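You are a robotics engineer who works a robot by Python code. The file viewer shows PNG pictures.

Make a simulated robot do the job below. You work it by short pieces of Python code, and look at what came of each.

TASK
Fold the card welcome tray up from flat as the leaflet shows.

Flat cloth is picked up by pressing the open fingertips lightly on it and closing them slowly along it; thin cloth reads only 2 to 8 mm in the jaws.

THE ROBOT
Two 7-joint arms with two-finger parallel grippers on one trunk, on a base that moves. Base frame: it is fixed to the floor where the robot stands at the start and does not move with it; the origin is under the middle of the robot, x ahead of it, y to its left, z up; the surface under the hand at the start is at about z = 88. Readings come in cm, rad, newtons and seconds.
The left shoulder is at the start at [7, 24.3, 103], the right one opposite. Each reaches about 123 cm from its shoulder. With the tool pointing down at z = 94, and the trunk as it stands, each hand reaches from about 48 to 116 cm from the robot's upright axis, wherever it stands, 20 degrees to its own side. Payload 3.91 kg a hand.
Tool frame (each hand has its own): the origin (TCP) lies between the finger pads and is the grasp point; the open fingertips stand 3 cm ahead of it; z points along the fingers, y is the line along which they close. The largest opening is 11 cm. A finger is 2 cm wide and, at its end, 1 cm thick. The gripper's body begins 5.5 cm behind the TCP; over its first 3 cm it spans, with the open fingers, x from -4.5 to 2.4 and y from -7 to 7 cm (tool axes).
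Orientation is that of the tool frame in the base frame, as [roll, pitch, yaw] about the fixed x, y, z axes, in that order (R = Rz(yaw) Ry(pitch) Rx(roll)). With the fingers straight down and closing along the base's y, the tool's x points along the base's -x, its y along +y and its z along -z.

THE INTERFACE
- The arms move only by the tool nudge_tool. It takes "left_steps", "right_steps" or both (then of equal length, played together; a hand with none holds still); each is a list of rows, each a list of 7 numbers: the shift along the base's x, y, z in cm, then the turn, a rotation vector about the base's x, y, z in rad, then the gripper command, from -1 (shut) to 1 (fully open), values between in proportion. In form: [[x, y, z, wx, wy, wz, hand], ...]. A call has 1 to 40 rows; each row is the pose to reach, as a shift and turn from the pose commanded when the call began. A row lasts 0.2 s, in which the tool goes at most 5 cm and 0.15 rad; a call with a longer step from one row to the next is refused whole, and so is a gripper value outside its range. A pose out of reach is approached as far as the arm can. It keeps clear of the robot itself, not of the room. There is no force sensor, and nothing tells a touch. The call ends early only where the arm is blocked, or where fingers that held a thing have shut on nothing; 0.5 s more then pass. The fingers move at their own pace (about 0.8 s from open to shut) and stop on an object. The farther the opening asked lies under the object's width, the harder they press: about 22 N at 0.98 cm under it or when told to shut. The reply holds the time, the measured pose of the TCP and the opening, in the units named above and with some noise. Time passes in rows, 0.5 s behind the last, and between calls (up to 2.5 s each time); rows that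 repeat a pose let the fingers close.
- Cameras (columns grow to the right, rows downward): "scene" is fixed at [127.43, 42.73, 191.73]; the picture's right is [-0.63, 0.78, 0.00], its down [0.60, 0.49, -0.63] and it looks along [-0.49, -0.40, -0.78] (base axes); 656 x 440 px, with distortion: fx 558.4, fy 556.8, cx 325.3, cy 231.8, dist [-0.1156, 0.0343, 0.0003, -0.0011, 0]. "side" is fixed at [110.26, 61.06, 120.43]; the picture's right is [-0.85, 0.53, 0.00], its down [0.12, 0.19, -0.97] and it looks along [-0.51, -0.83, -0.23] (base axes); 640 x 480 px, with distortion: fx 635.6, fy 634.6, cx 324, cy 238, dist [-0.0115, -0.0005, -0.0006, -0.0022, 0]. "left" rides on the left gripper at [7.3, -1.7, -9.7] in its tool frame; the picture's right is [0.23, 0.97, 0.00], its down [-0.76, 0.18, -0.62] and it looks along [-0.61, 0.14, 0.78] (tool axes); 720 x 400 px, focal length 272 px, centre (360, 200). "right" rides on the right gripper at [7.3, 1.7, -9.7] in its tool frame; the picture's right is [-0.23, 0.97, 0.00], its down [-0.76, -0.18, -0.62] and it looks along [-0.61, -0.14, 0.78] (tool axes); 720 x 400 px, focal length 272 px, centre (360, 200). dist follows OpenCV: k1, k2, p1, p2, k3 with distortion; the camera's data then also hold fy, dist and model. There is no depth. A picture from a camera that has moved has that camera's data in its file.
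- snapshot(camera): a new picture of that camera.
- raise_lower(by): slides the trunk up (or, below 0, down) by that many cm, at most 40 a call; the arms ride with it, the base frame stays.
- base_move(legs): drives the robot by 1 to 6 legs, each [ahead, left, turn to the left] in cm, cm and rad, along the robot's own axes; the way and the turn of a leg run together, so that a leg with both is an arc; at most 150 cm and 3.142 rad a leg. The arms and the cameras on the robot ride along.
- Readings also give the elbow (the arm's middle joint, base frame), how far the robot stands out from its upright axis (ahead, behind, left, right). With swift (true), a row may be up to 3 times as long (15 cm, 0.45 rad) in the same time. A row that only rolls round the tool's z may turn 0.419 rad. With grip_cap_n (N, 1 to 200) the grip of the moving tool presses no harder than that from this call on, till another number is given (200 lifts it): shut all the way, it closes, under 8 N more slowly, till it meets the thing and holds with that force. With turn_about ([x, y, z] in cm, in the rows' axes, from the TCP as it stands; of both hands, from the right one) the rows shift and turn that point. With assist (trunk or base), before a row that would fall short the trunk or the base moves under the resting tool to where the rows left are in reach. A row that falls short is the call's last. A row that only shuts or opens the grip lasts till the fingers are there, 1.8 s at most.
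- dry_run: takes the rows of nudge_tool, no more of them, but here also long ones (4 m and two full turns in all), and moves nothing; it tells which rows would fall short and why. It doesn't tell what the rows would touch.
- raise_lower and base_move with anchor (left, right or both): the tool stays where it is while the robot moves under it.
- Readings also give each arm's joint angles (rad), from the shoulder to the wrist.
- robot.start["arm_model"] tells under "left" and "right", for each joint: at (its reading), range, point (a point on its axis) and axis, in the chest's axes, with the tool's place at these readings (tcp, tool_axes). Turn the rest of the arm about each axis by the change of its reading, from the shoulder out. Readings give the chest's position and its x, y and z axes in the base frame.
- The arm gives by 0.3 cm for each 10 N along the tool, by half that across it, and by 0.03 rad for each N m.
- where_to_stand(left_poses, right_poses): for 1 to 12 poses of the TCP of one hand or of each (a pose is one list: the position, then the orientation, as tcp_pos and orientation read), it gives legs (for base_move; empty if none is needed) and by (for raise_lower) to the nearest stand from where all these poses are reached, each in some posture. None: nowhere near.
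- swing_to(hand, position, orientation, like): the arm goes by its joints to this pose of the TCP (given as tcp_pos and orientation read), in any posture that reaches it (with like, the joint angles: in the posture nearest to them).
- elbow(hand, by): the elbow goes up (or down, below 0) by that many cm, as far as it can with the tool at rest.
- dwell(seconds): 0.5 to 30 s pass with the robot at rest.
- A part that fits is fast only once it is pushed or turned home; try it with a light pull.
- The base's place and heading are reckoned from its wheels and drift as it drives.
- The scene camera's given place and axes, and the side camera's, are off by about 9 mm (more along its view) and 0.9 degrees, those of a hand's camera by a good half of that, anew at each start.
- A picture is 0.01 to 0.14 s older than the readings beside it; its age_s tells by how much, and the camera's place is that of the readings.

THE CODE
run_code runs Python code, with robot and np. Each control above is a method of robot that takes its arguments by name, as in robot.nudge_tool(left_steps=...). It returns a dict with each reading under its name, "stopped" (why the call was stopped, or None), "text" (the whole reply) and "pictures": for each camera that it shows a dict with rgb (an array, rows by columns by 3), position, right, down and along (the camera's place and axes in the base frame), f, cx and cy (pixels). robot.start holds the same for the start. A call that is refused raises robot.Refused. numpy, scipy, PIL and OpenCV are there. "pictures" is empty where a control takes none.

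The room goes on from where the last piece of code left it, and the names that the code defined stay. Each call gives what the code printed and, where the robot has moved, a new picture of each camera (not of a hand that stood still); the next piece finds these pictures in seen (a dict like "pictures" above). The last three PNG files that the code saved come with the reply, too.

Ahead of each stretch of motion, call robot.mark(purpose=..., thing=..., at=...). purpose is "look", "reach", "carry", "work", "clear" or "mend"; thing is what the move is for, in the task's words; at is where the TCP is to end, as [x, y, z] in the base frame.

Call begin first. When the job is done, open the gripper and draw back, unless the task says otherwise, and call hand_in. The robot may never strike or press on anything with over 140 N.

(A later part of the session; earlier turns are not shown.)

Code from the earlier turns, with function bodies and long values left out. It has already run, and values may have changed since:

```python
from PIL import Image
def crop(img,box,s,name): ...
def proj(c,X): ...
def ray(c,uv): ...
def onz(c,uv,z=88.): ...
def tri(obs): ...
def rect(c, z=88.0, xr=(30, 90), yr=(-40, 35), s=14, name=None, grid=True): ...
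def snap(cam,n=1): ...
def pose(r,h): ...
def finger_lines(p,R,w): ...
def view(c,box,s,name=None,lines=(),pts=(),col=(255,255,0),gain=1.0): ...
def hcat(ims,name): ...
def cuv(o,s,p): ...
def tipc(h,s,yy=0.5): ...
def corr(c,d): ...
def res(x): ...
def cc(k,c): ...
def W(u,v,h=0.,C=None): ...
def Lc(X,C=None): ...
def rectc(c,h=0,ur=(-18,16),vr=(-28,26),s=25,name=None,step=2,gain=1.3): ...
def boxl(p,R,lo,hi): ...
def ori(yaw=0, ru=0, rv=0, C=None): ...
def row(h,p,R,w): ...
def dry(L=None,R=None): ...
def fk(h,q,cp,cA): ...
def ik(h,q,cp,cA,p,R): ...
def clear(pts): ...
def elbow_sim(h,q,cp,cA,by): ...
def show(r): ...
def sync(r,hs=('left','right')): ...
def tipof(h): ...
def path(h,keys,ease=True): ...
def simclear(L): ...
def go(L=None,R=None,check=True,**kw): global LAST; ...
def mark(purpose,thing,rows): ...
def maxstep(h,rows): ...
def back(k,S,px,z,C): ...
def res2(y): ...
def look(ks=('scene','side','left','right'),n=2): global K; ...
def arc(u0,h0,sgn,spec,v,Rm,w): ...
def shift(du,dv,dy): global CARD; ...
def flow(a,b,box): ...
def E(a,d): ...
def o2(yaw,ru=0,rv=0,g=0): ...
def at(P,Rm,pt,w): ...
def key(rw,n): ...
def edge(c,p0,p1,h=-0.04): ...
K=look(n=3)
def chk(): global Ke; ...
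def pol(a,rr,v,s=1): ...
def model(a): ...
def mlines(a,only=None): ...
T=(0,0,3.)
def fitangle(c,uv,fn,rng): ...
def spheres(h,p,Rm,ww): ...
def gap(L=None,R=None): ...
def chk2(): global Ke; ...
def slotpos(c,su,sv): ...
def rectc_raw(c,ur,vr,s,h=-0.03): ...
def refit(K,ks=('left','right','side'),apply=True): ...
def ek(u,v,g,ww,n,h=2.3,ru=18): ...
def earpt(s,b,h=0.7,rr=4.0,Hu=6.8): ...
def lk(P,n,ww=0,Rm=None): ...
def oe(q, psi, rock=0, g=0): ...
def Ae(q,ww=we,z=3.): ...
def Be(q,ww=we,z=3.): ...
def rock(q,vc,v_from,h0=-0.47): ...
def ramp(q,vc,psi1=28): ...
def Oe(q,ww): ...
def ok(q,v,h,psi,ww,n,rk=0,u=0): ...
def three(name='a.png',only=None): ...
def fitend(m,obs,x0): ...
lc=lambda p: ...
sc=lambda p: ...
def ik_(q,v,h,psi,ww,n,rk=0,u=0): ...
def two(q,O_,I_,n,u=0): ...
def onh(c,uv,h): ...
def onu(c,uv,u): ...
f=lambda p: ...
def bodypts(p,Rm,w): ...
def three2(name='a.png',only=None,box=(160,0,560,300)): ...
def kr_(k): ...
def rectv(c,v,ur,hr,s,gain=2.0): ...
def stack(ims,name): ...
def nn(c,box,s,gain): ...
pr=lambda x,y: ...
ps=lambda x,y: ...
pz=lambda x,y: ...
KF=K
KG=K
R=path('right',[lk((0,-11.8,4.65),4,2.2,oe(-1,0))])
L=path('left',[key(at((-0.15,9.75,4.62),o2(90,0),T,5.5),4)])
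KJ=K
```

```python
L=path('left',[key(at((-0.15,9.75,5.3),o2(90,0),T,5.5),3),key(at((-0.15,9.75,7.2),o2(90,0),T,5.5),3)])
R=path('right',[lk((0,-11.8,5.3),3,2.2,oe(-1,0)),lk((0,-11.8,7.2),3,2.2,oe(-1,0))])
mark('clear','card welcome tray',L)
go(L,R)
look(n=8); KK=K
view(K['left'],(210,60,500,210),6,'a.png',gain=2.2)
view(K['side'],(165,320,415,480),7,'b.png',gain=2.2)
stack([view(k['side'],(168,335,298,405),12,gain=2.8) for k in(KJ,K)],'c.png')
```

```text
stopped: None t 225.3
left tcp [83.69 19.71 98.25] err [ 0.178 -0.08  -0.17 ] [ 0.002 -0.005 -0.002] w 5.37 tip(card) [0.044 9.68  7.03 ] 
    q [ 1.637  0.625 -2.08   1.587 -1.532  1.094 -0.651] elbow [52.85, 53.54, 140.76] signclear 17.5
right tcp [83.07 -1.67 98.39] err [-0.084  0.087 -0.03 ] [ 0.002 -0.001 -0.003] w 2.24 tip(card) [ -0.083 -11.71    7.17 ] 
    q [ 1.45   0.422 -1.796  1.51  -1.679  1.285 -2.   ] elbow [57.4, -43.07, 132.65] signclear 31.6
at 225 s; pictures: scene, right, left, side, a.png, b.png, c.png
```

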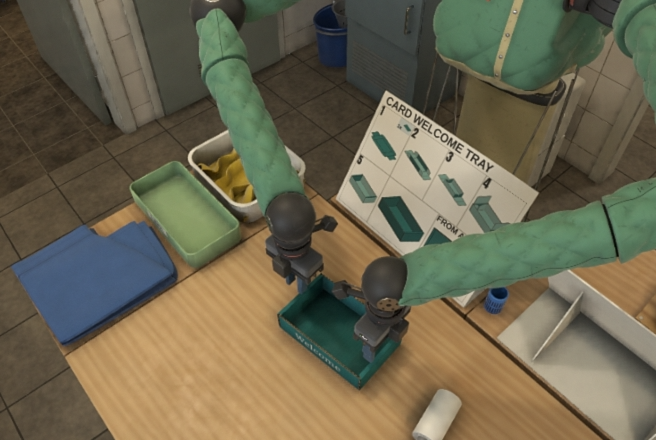

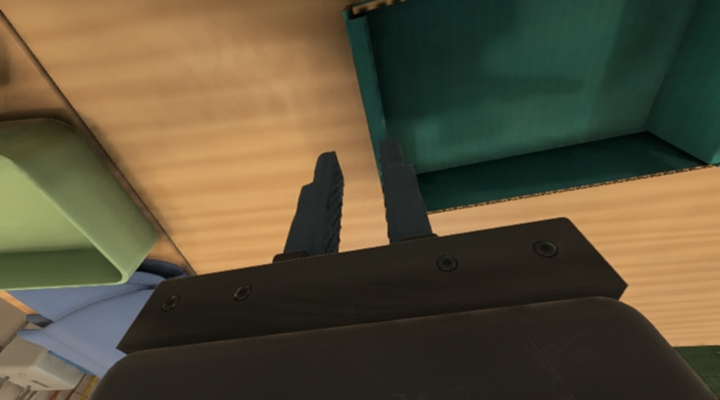

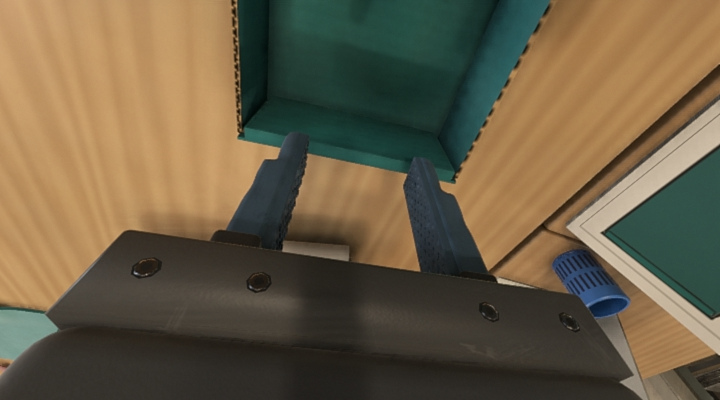

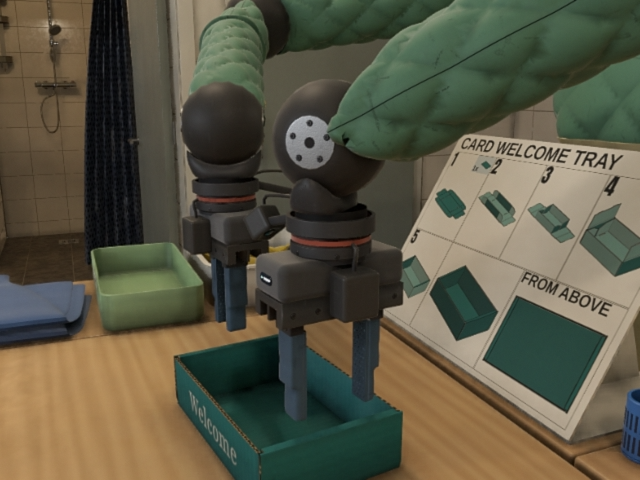

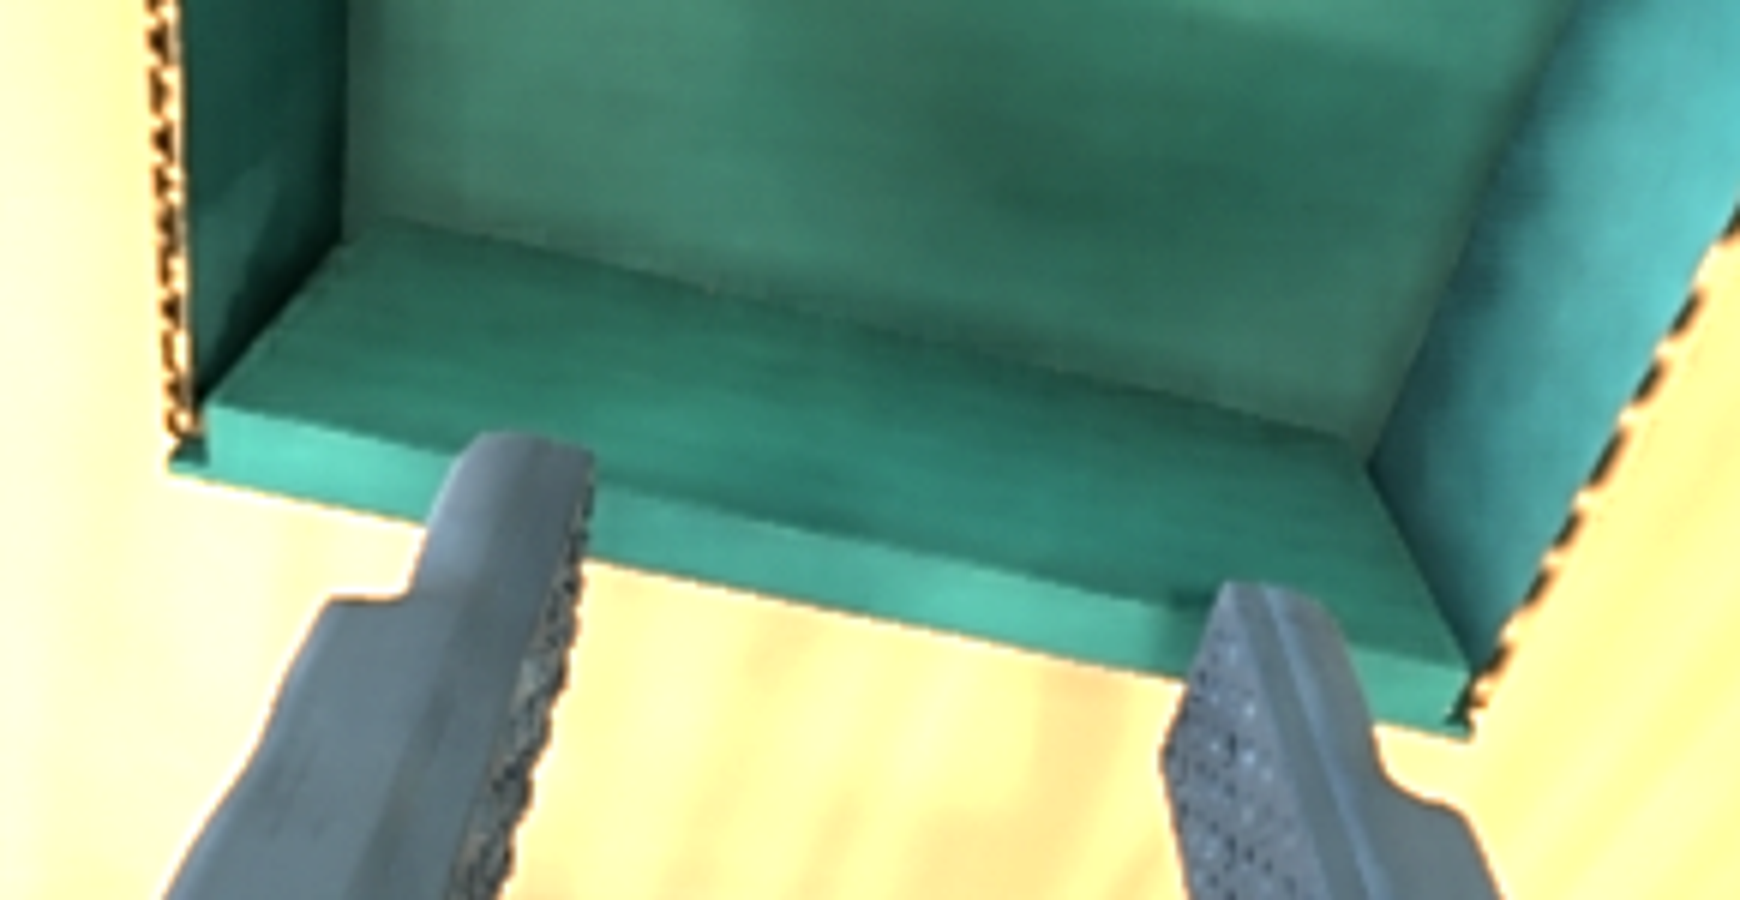

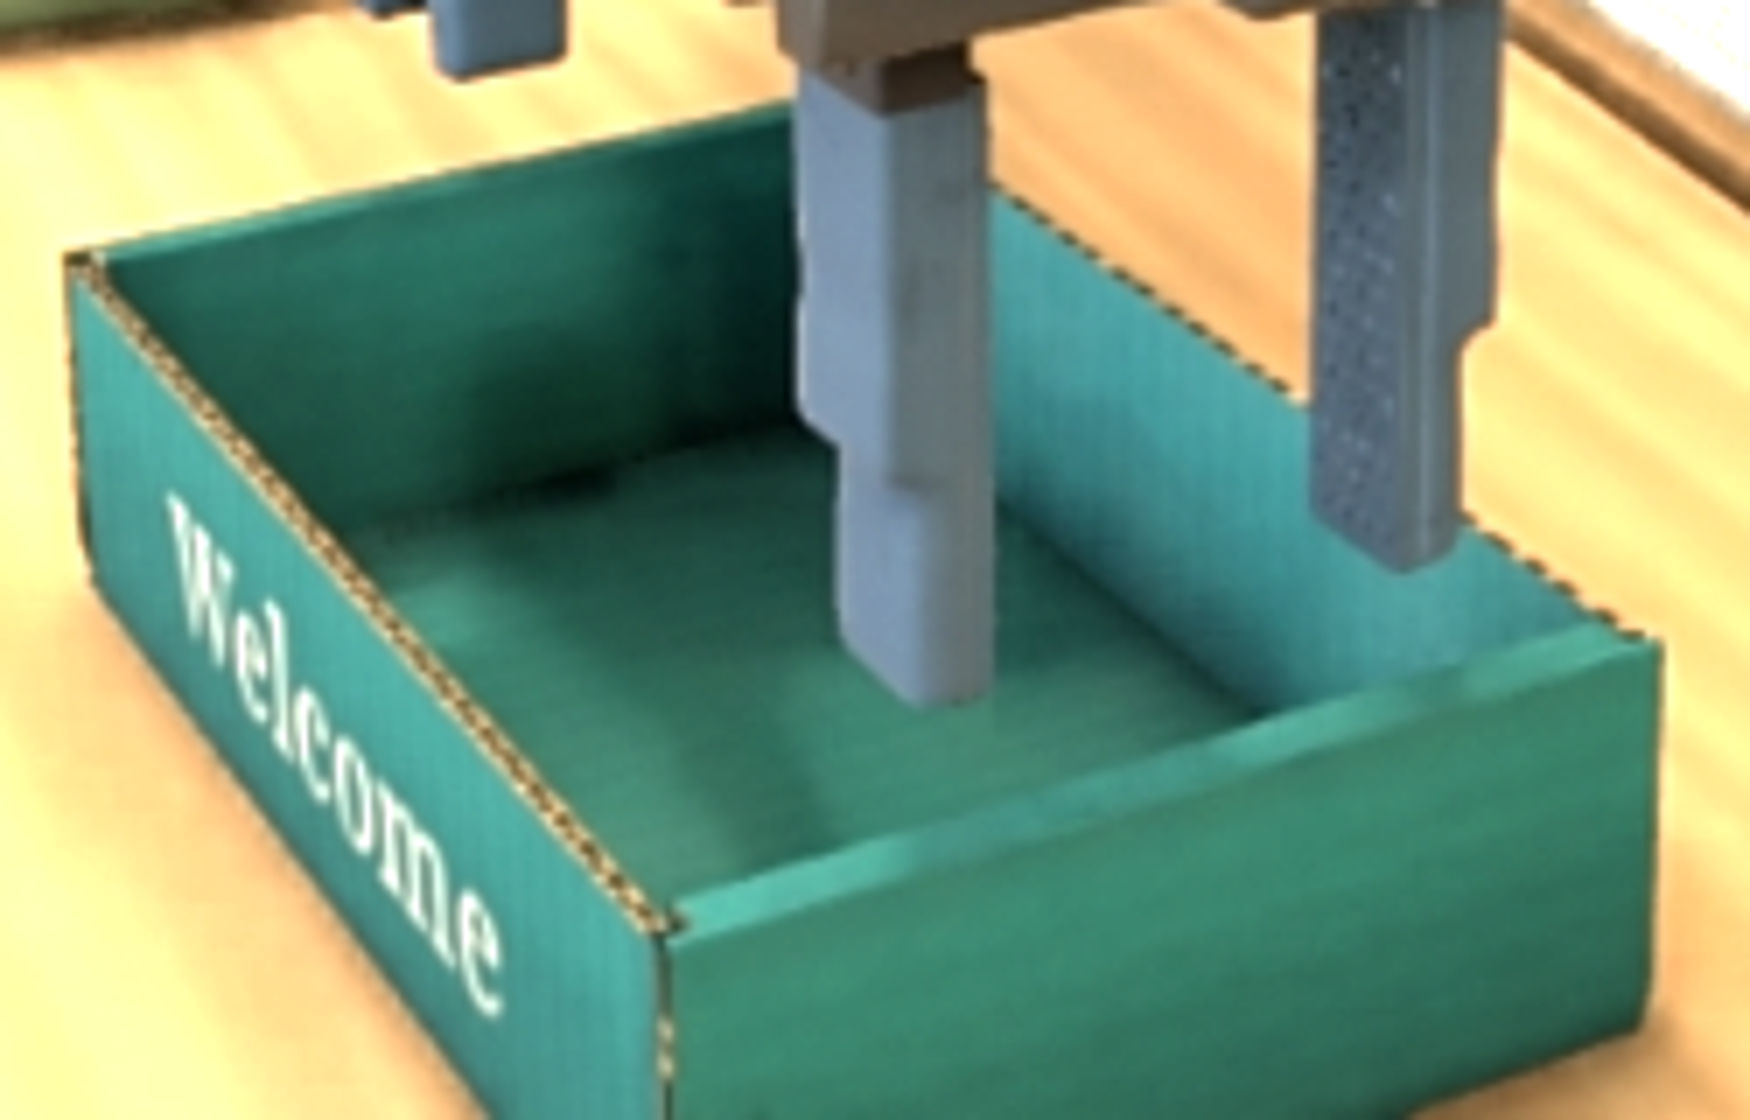

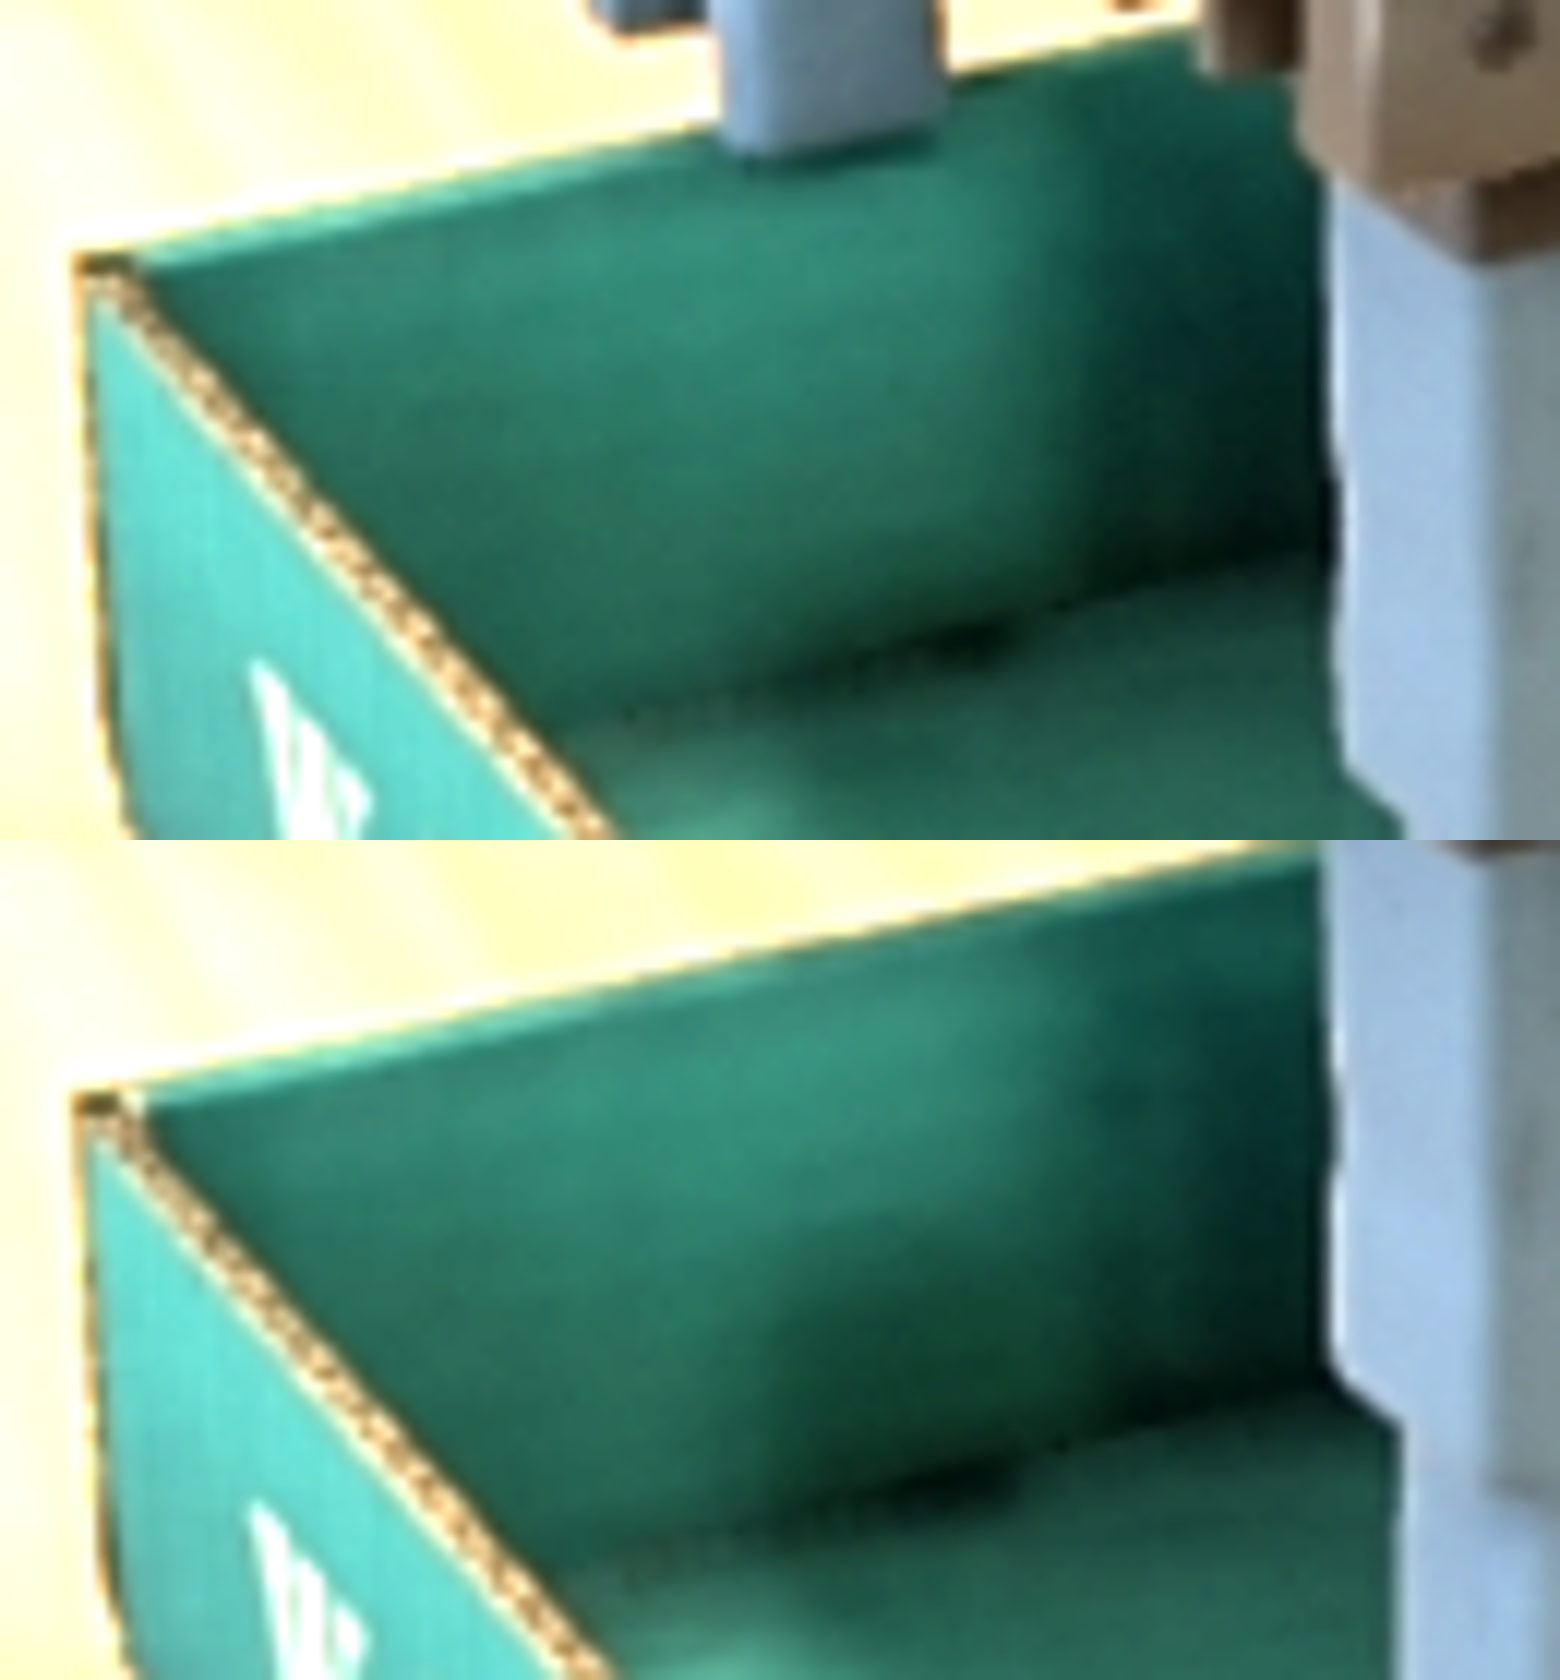

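```python
L=path('left',[key(at((-2,12,22),o2(90,0),T,11),7)])
R=path('right',[lk((-2,-19,22),7,11,oe(-1,0))])
print(maxstep('left',L),maxstep('right',R),gap(L,R),simclear(L))
mark('clear','card welcome tray',L)
go(L,R)
look(n=8)
hcat([view(K['side'],(165,320,415,480),4,gain=2.2),view(K['scene'],(265,265,415,395),5,gain=2.0)],'a.png')
hcat([view(K['left'],(240,0,500,130),3.6,gain=2.2),view(K['right'],(400,0,700,150),3.2,gain=2.2)],'b.png')
S=robot.start['pictures']['scene']
hcat([Image.fromarray(S['rgb']).resize((984,660)),Image.fromarray(K['scene']['rgb']).resize((984,660))],'c.png')
```

```text
(np.float64(3.2102828714747504), 0.0) (np.float64(3.5285827863617056), 0.0) 5.35 17.68297234650712
stopped: None t 227.8
left tcp [ 81.87  22.01 113.29] err [ 0.154 -0.073  0.07 ] [-0.    -0.003 -0.002] w 10.99 tip(card) [-1.836 11.931 22.07 ] 
    q [ 1.808  0.73  -2.026  1.717 -1.443  1.25  -0.665] elbow [48.76, 57.83, 148.22] signclear 26.2
right tcp [ 80.9   -8.97 113.27] err [-0.085 -0.062  0.05 ] [-0.003 -0.004  0.002] w 10.99 tip(card) [ -2.071 -19.071  22.05 ] 
    q [ 1.597  0.593 -1.724  1.702 -1.583  1.422 -2.011] elbow [53.81, -51.61, 140.13] signclear 37.1
at 228 s; pictures: scene, right, left, side, a.png, b.png, c.png
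```

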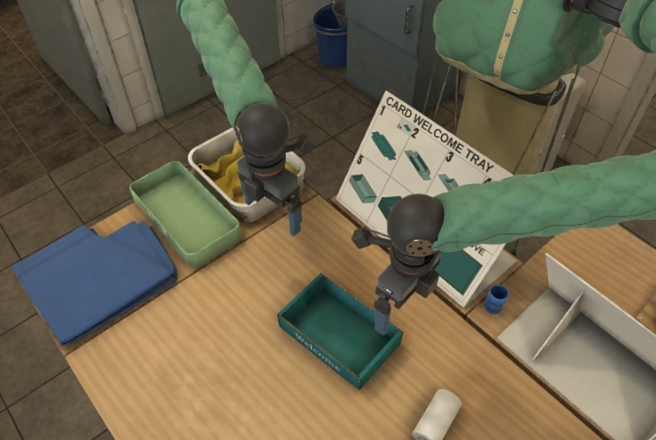

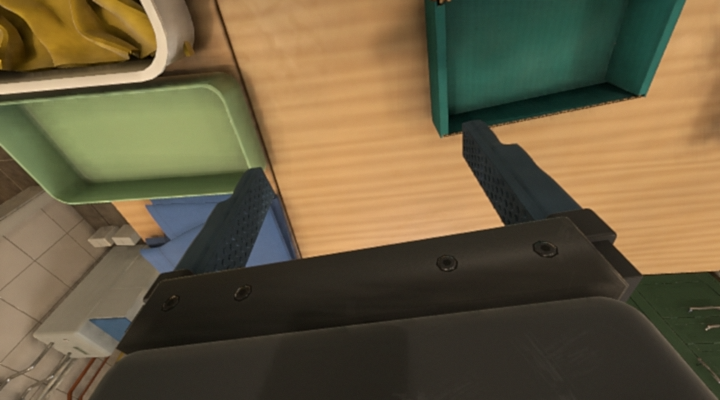

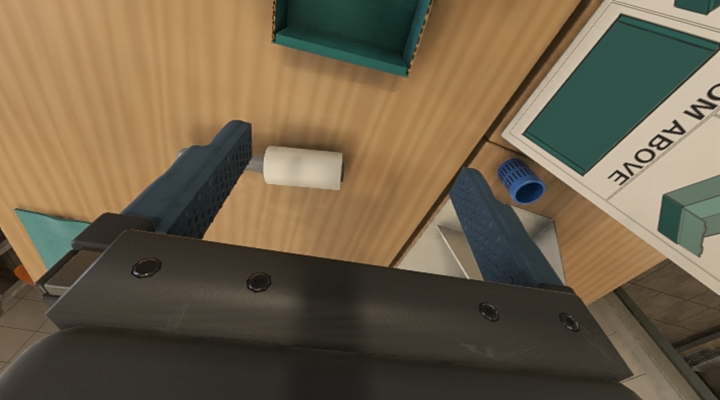

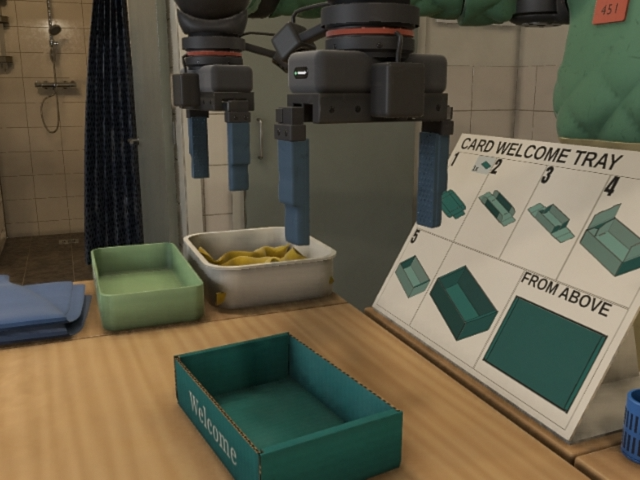

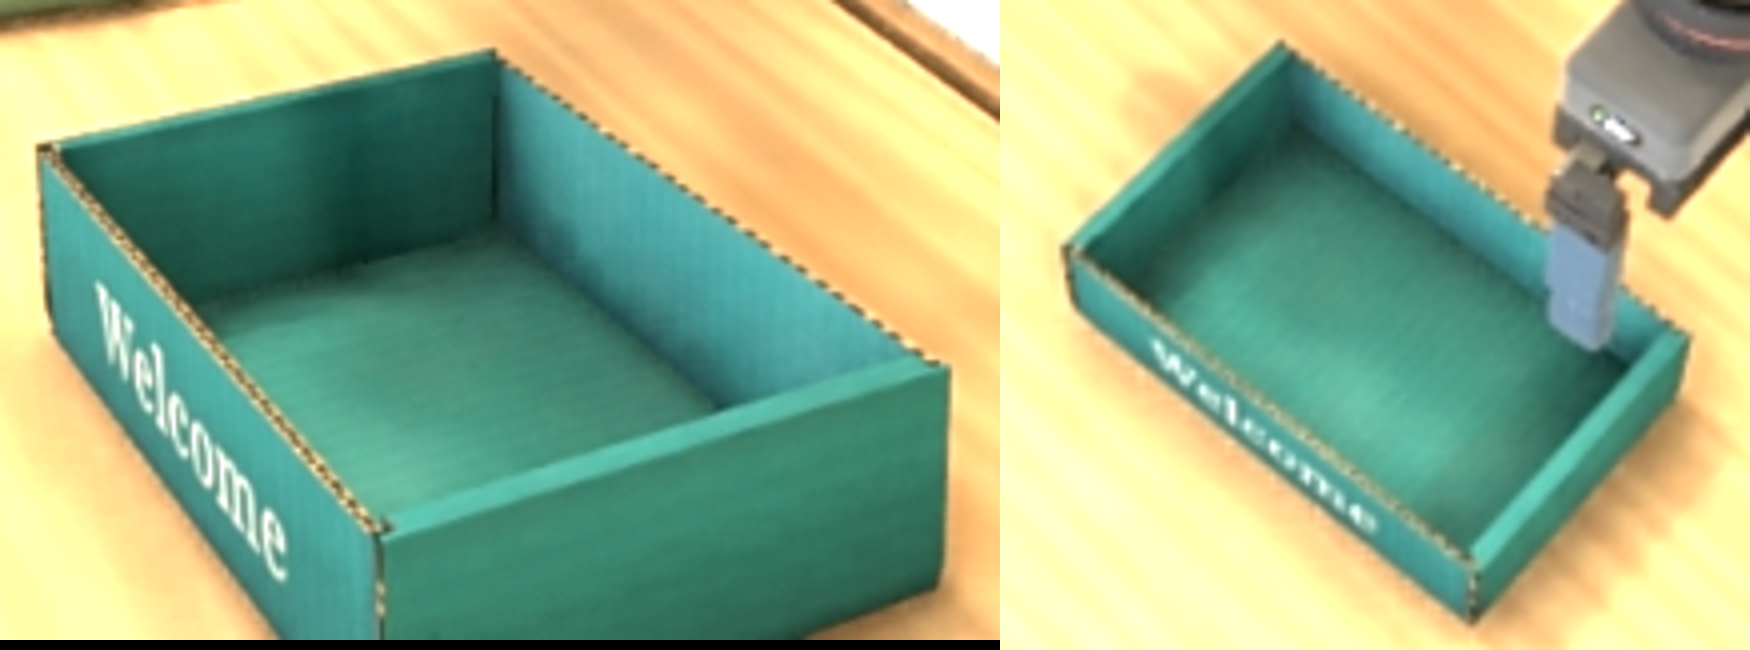

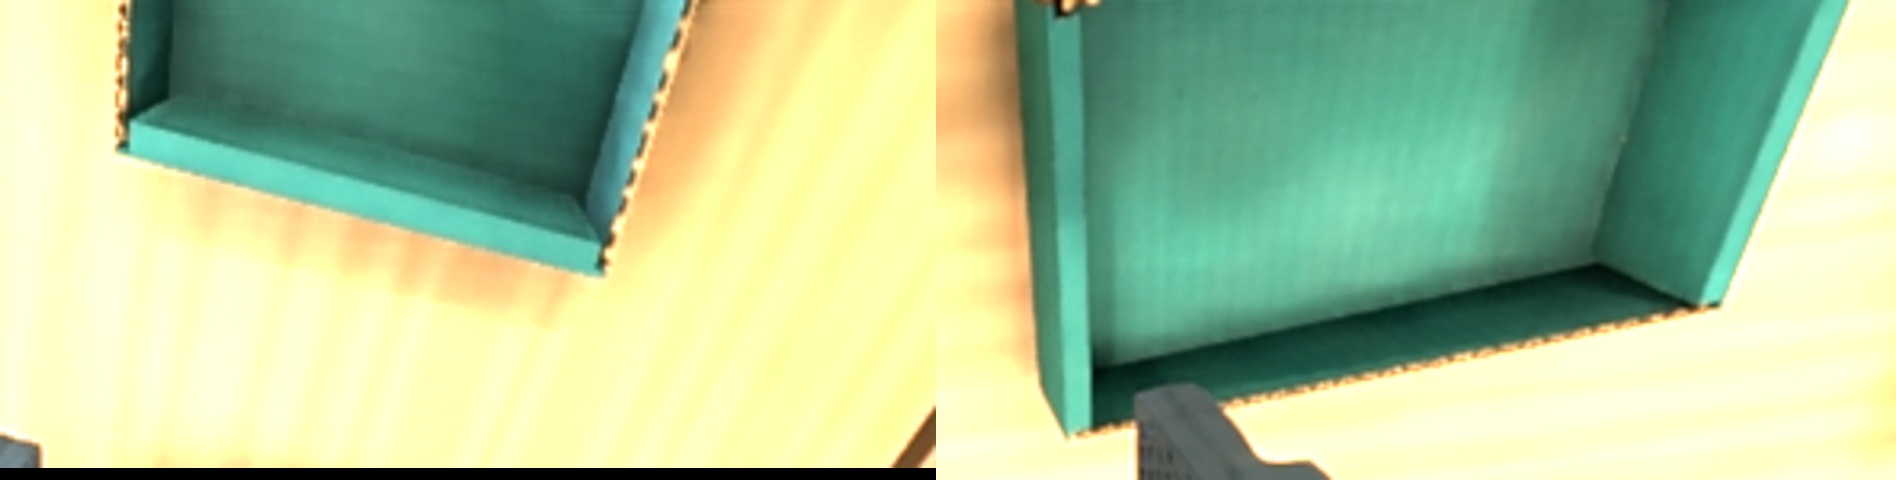

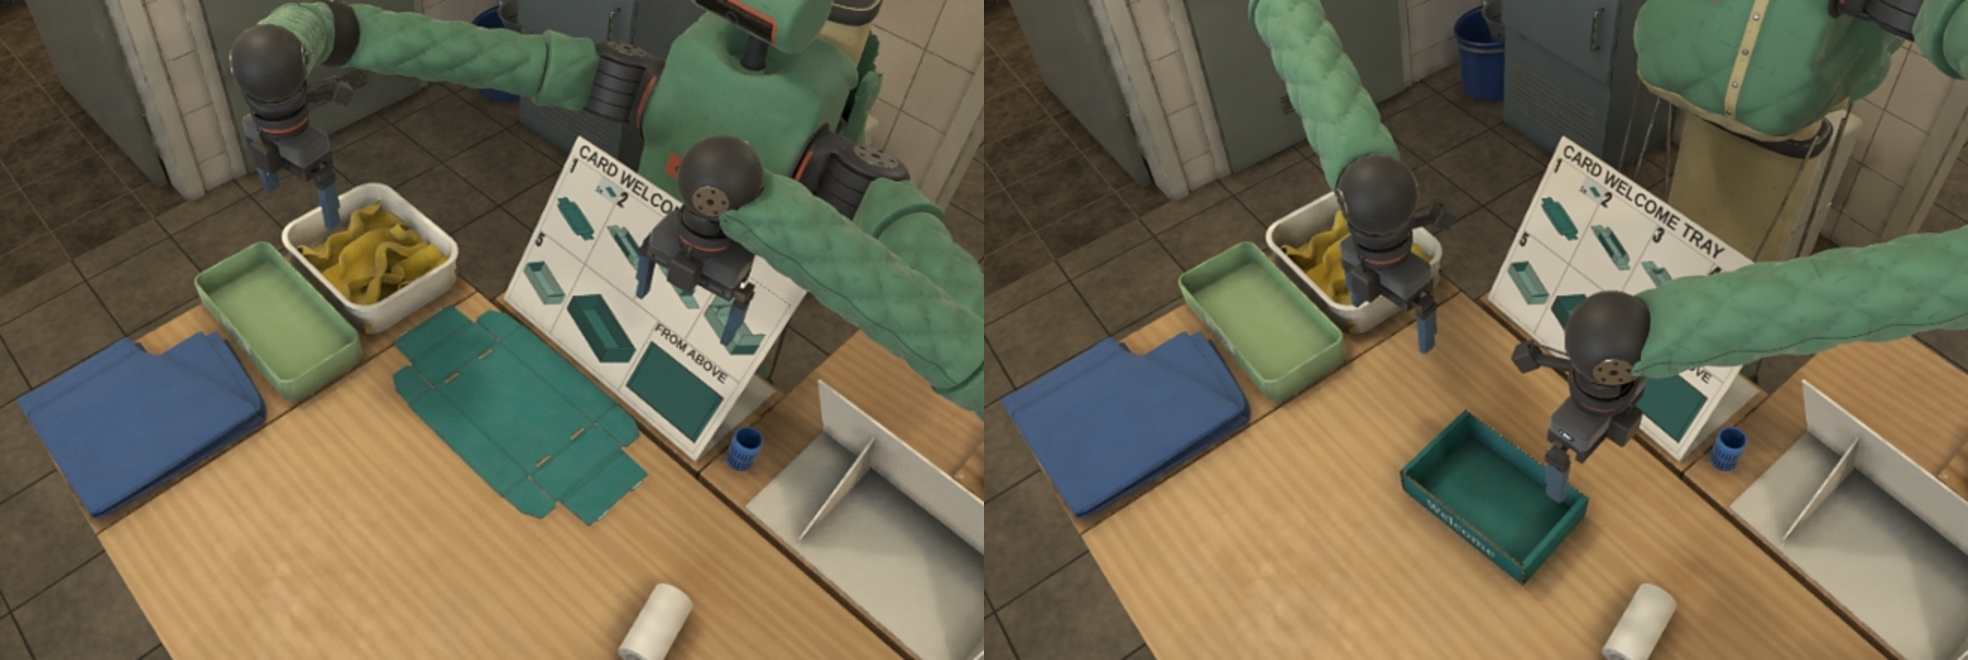

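Request:
hand_in()

```text
Handed in.
```

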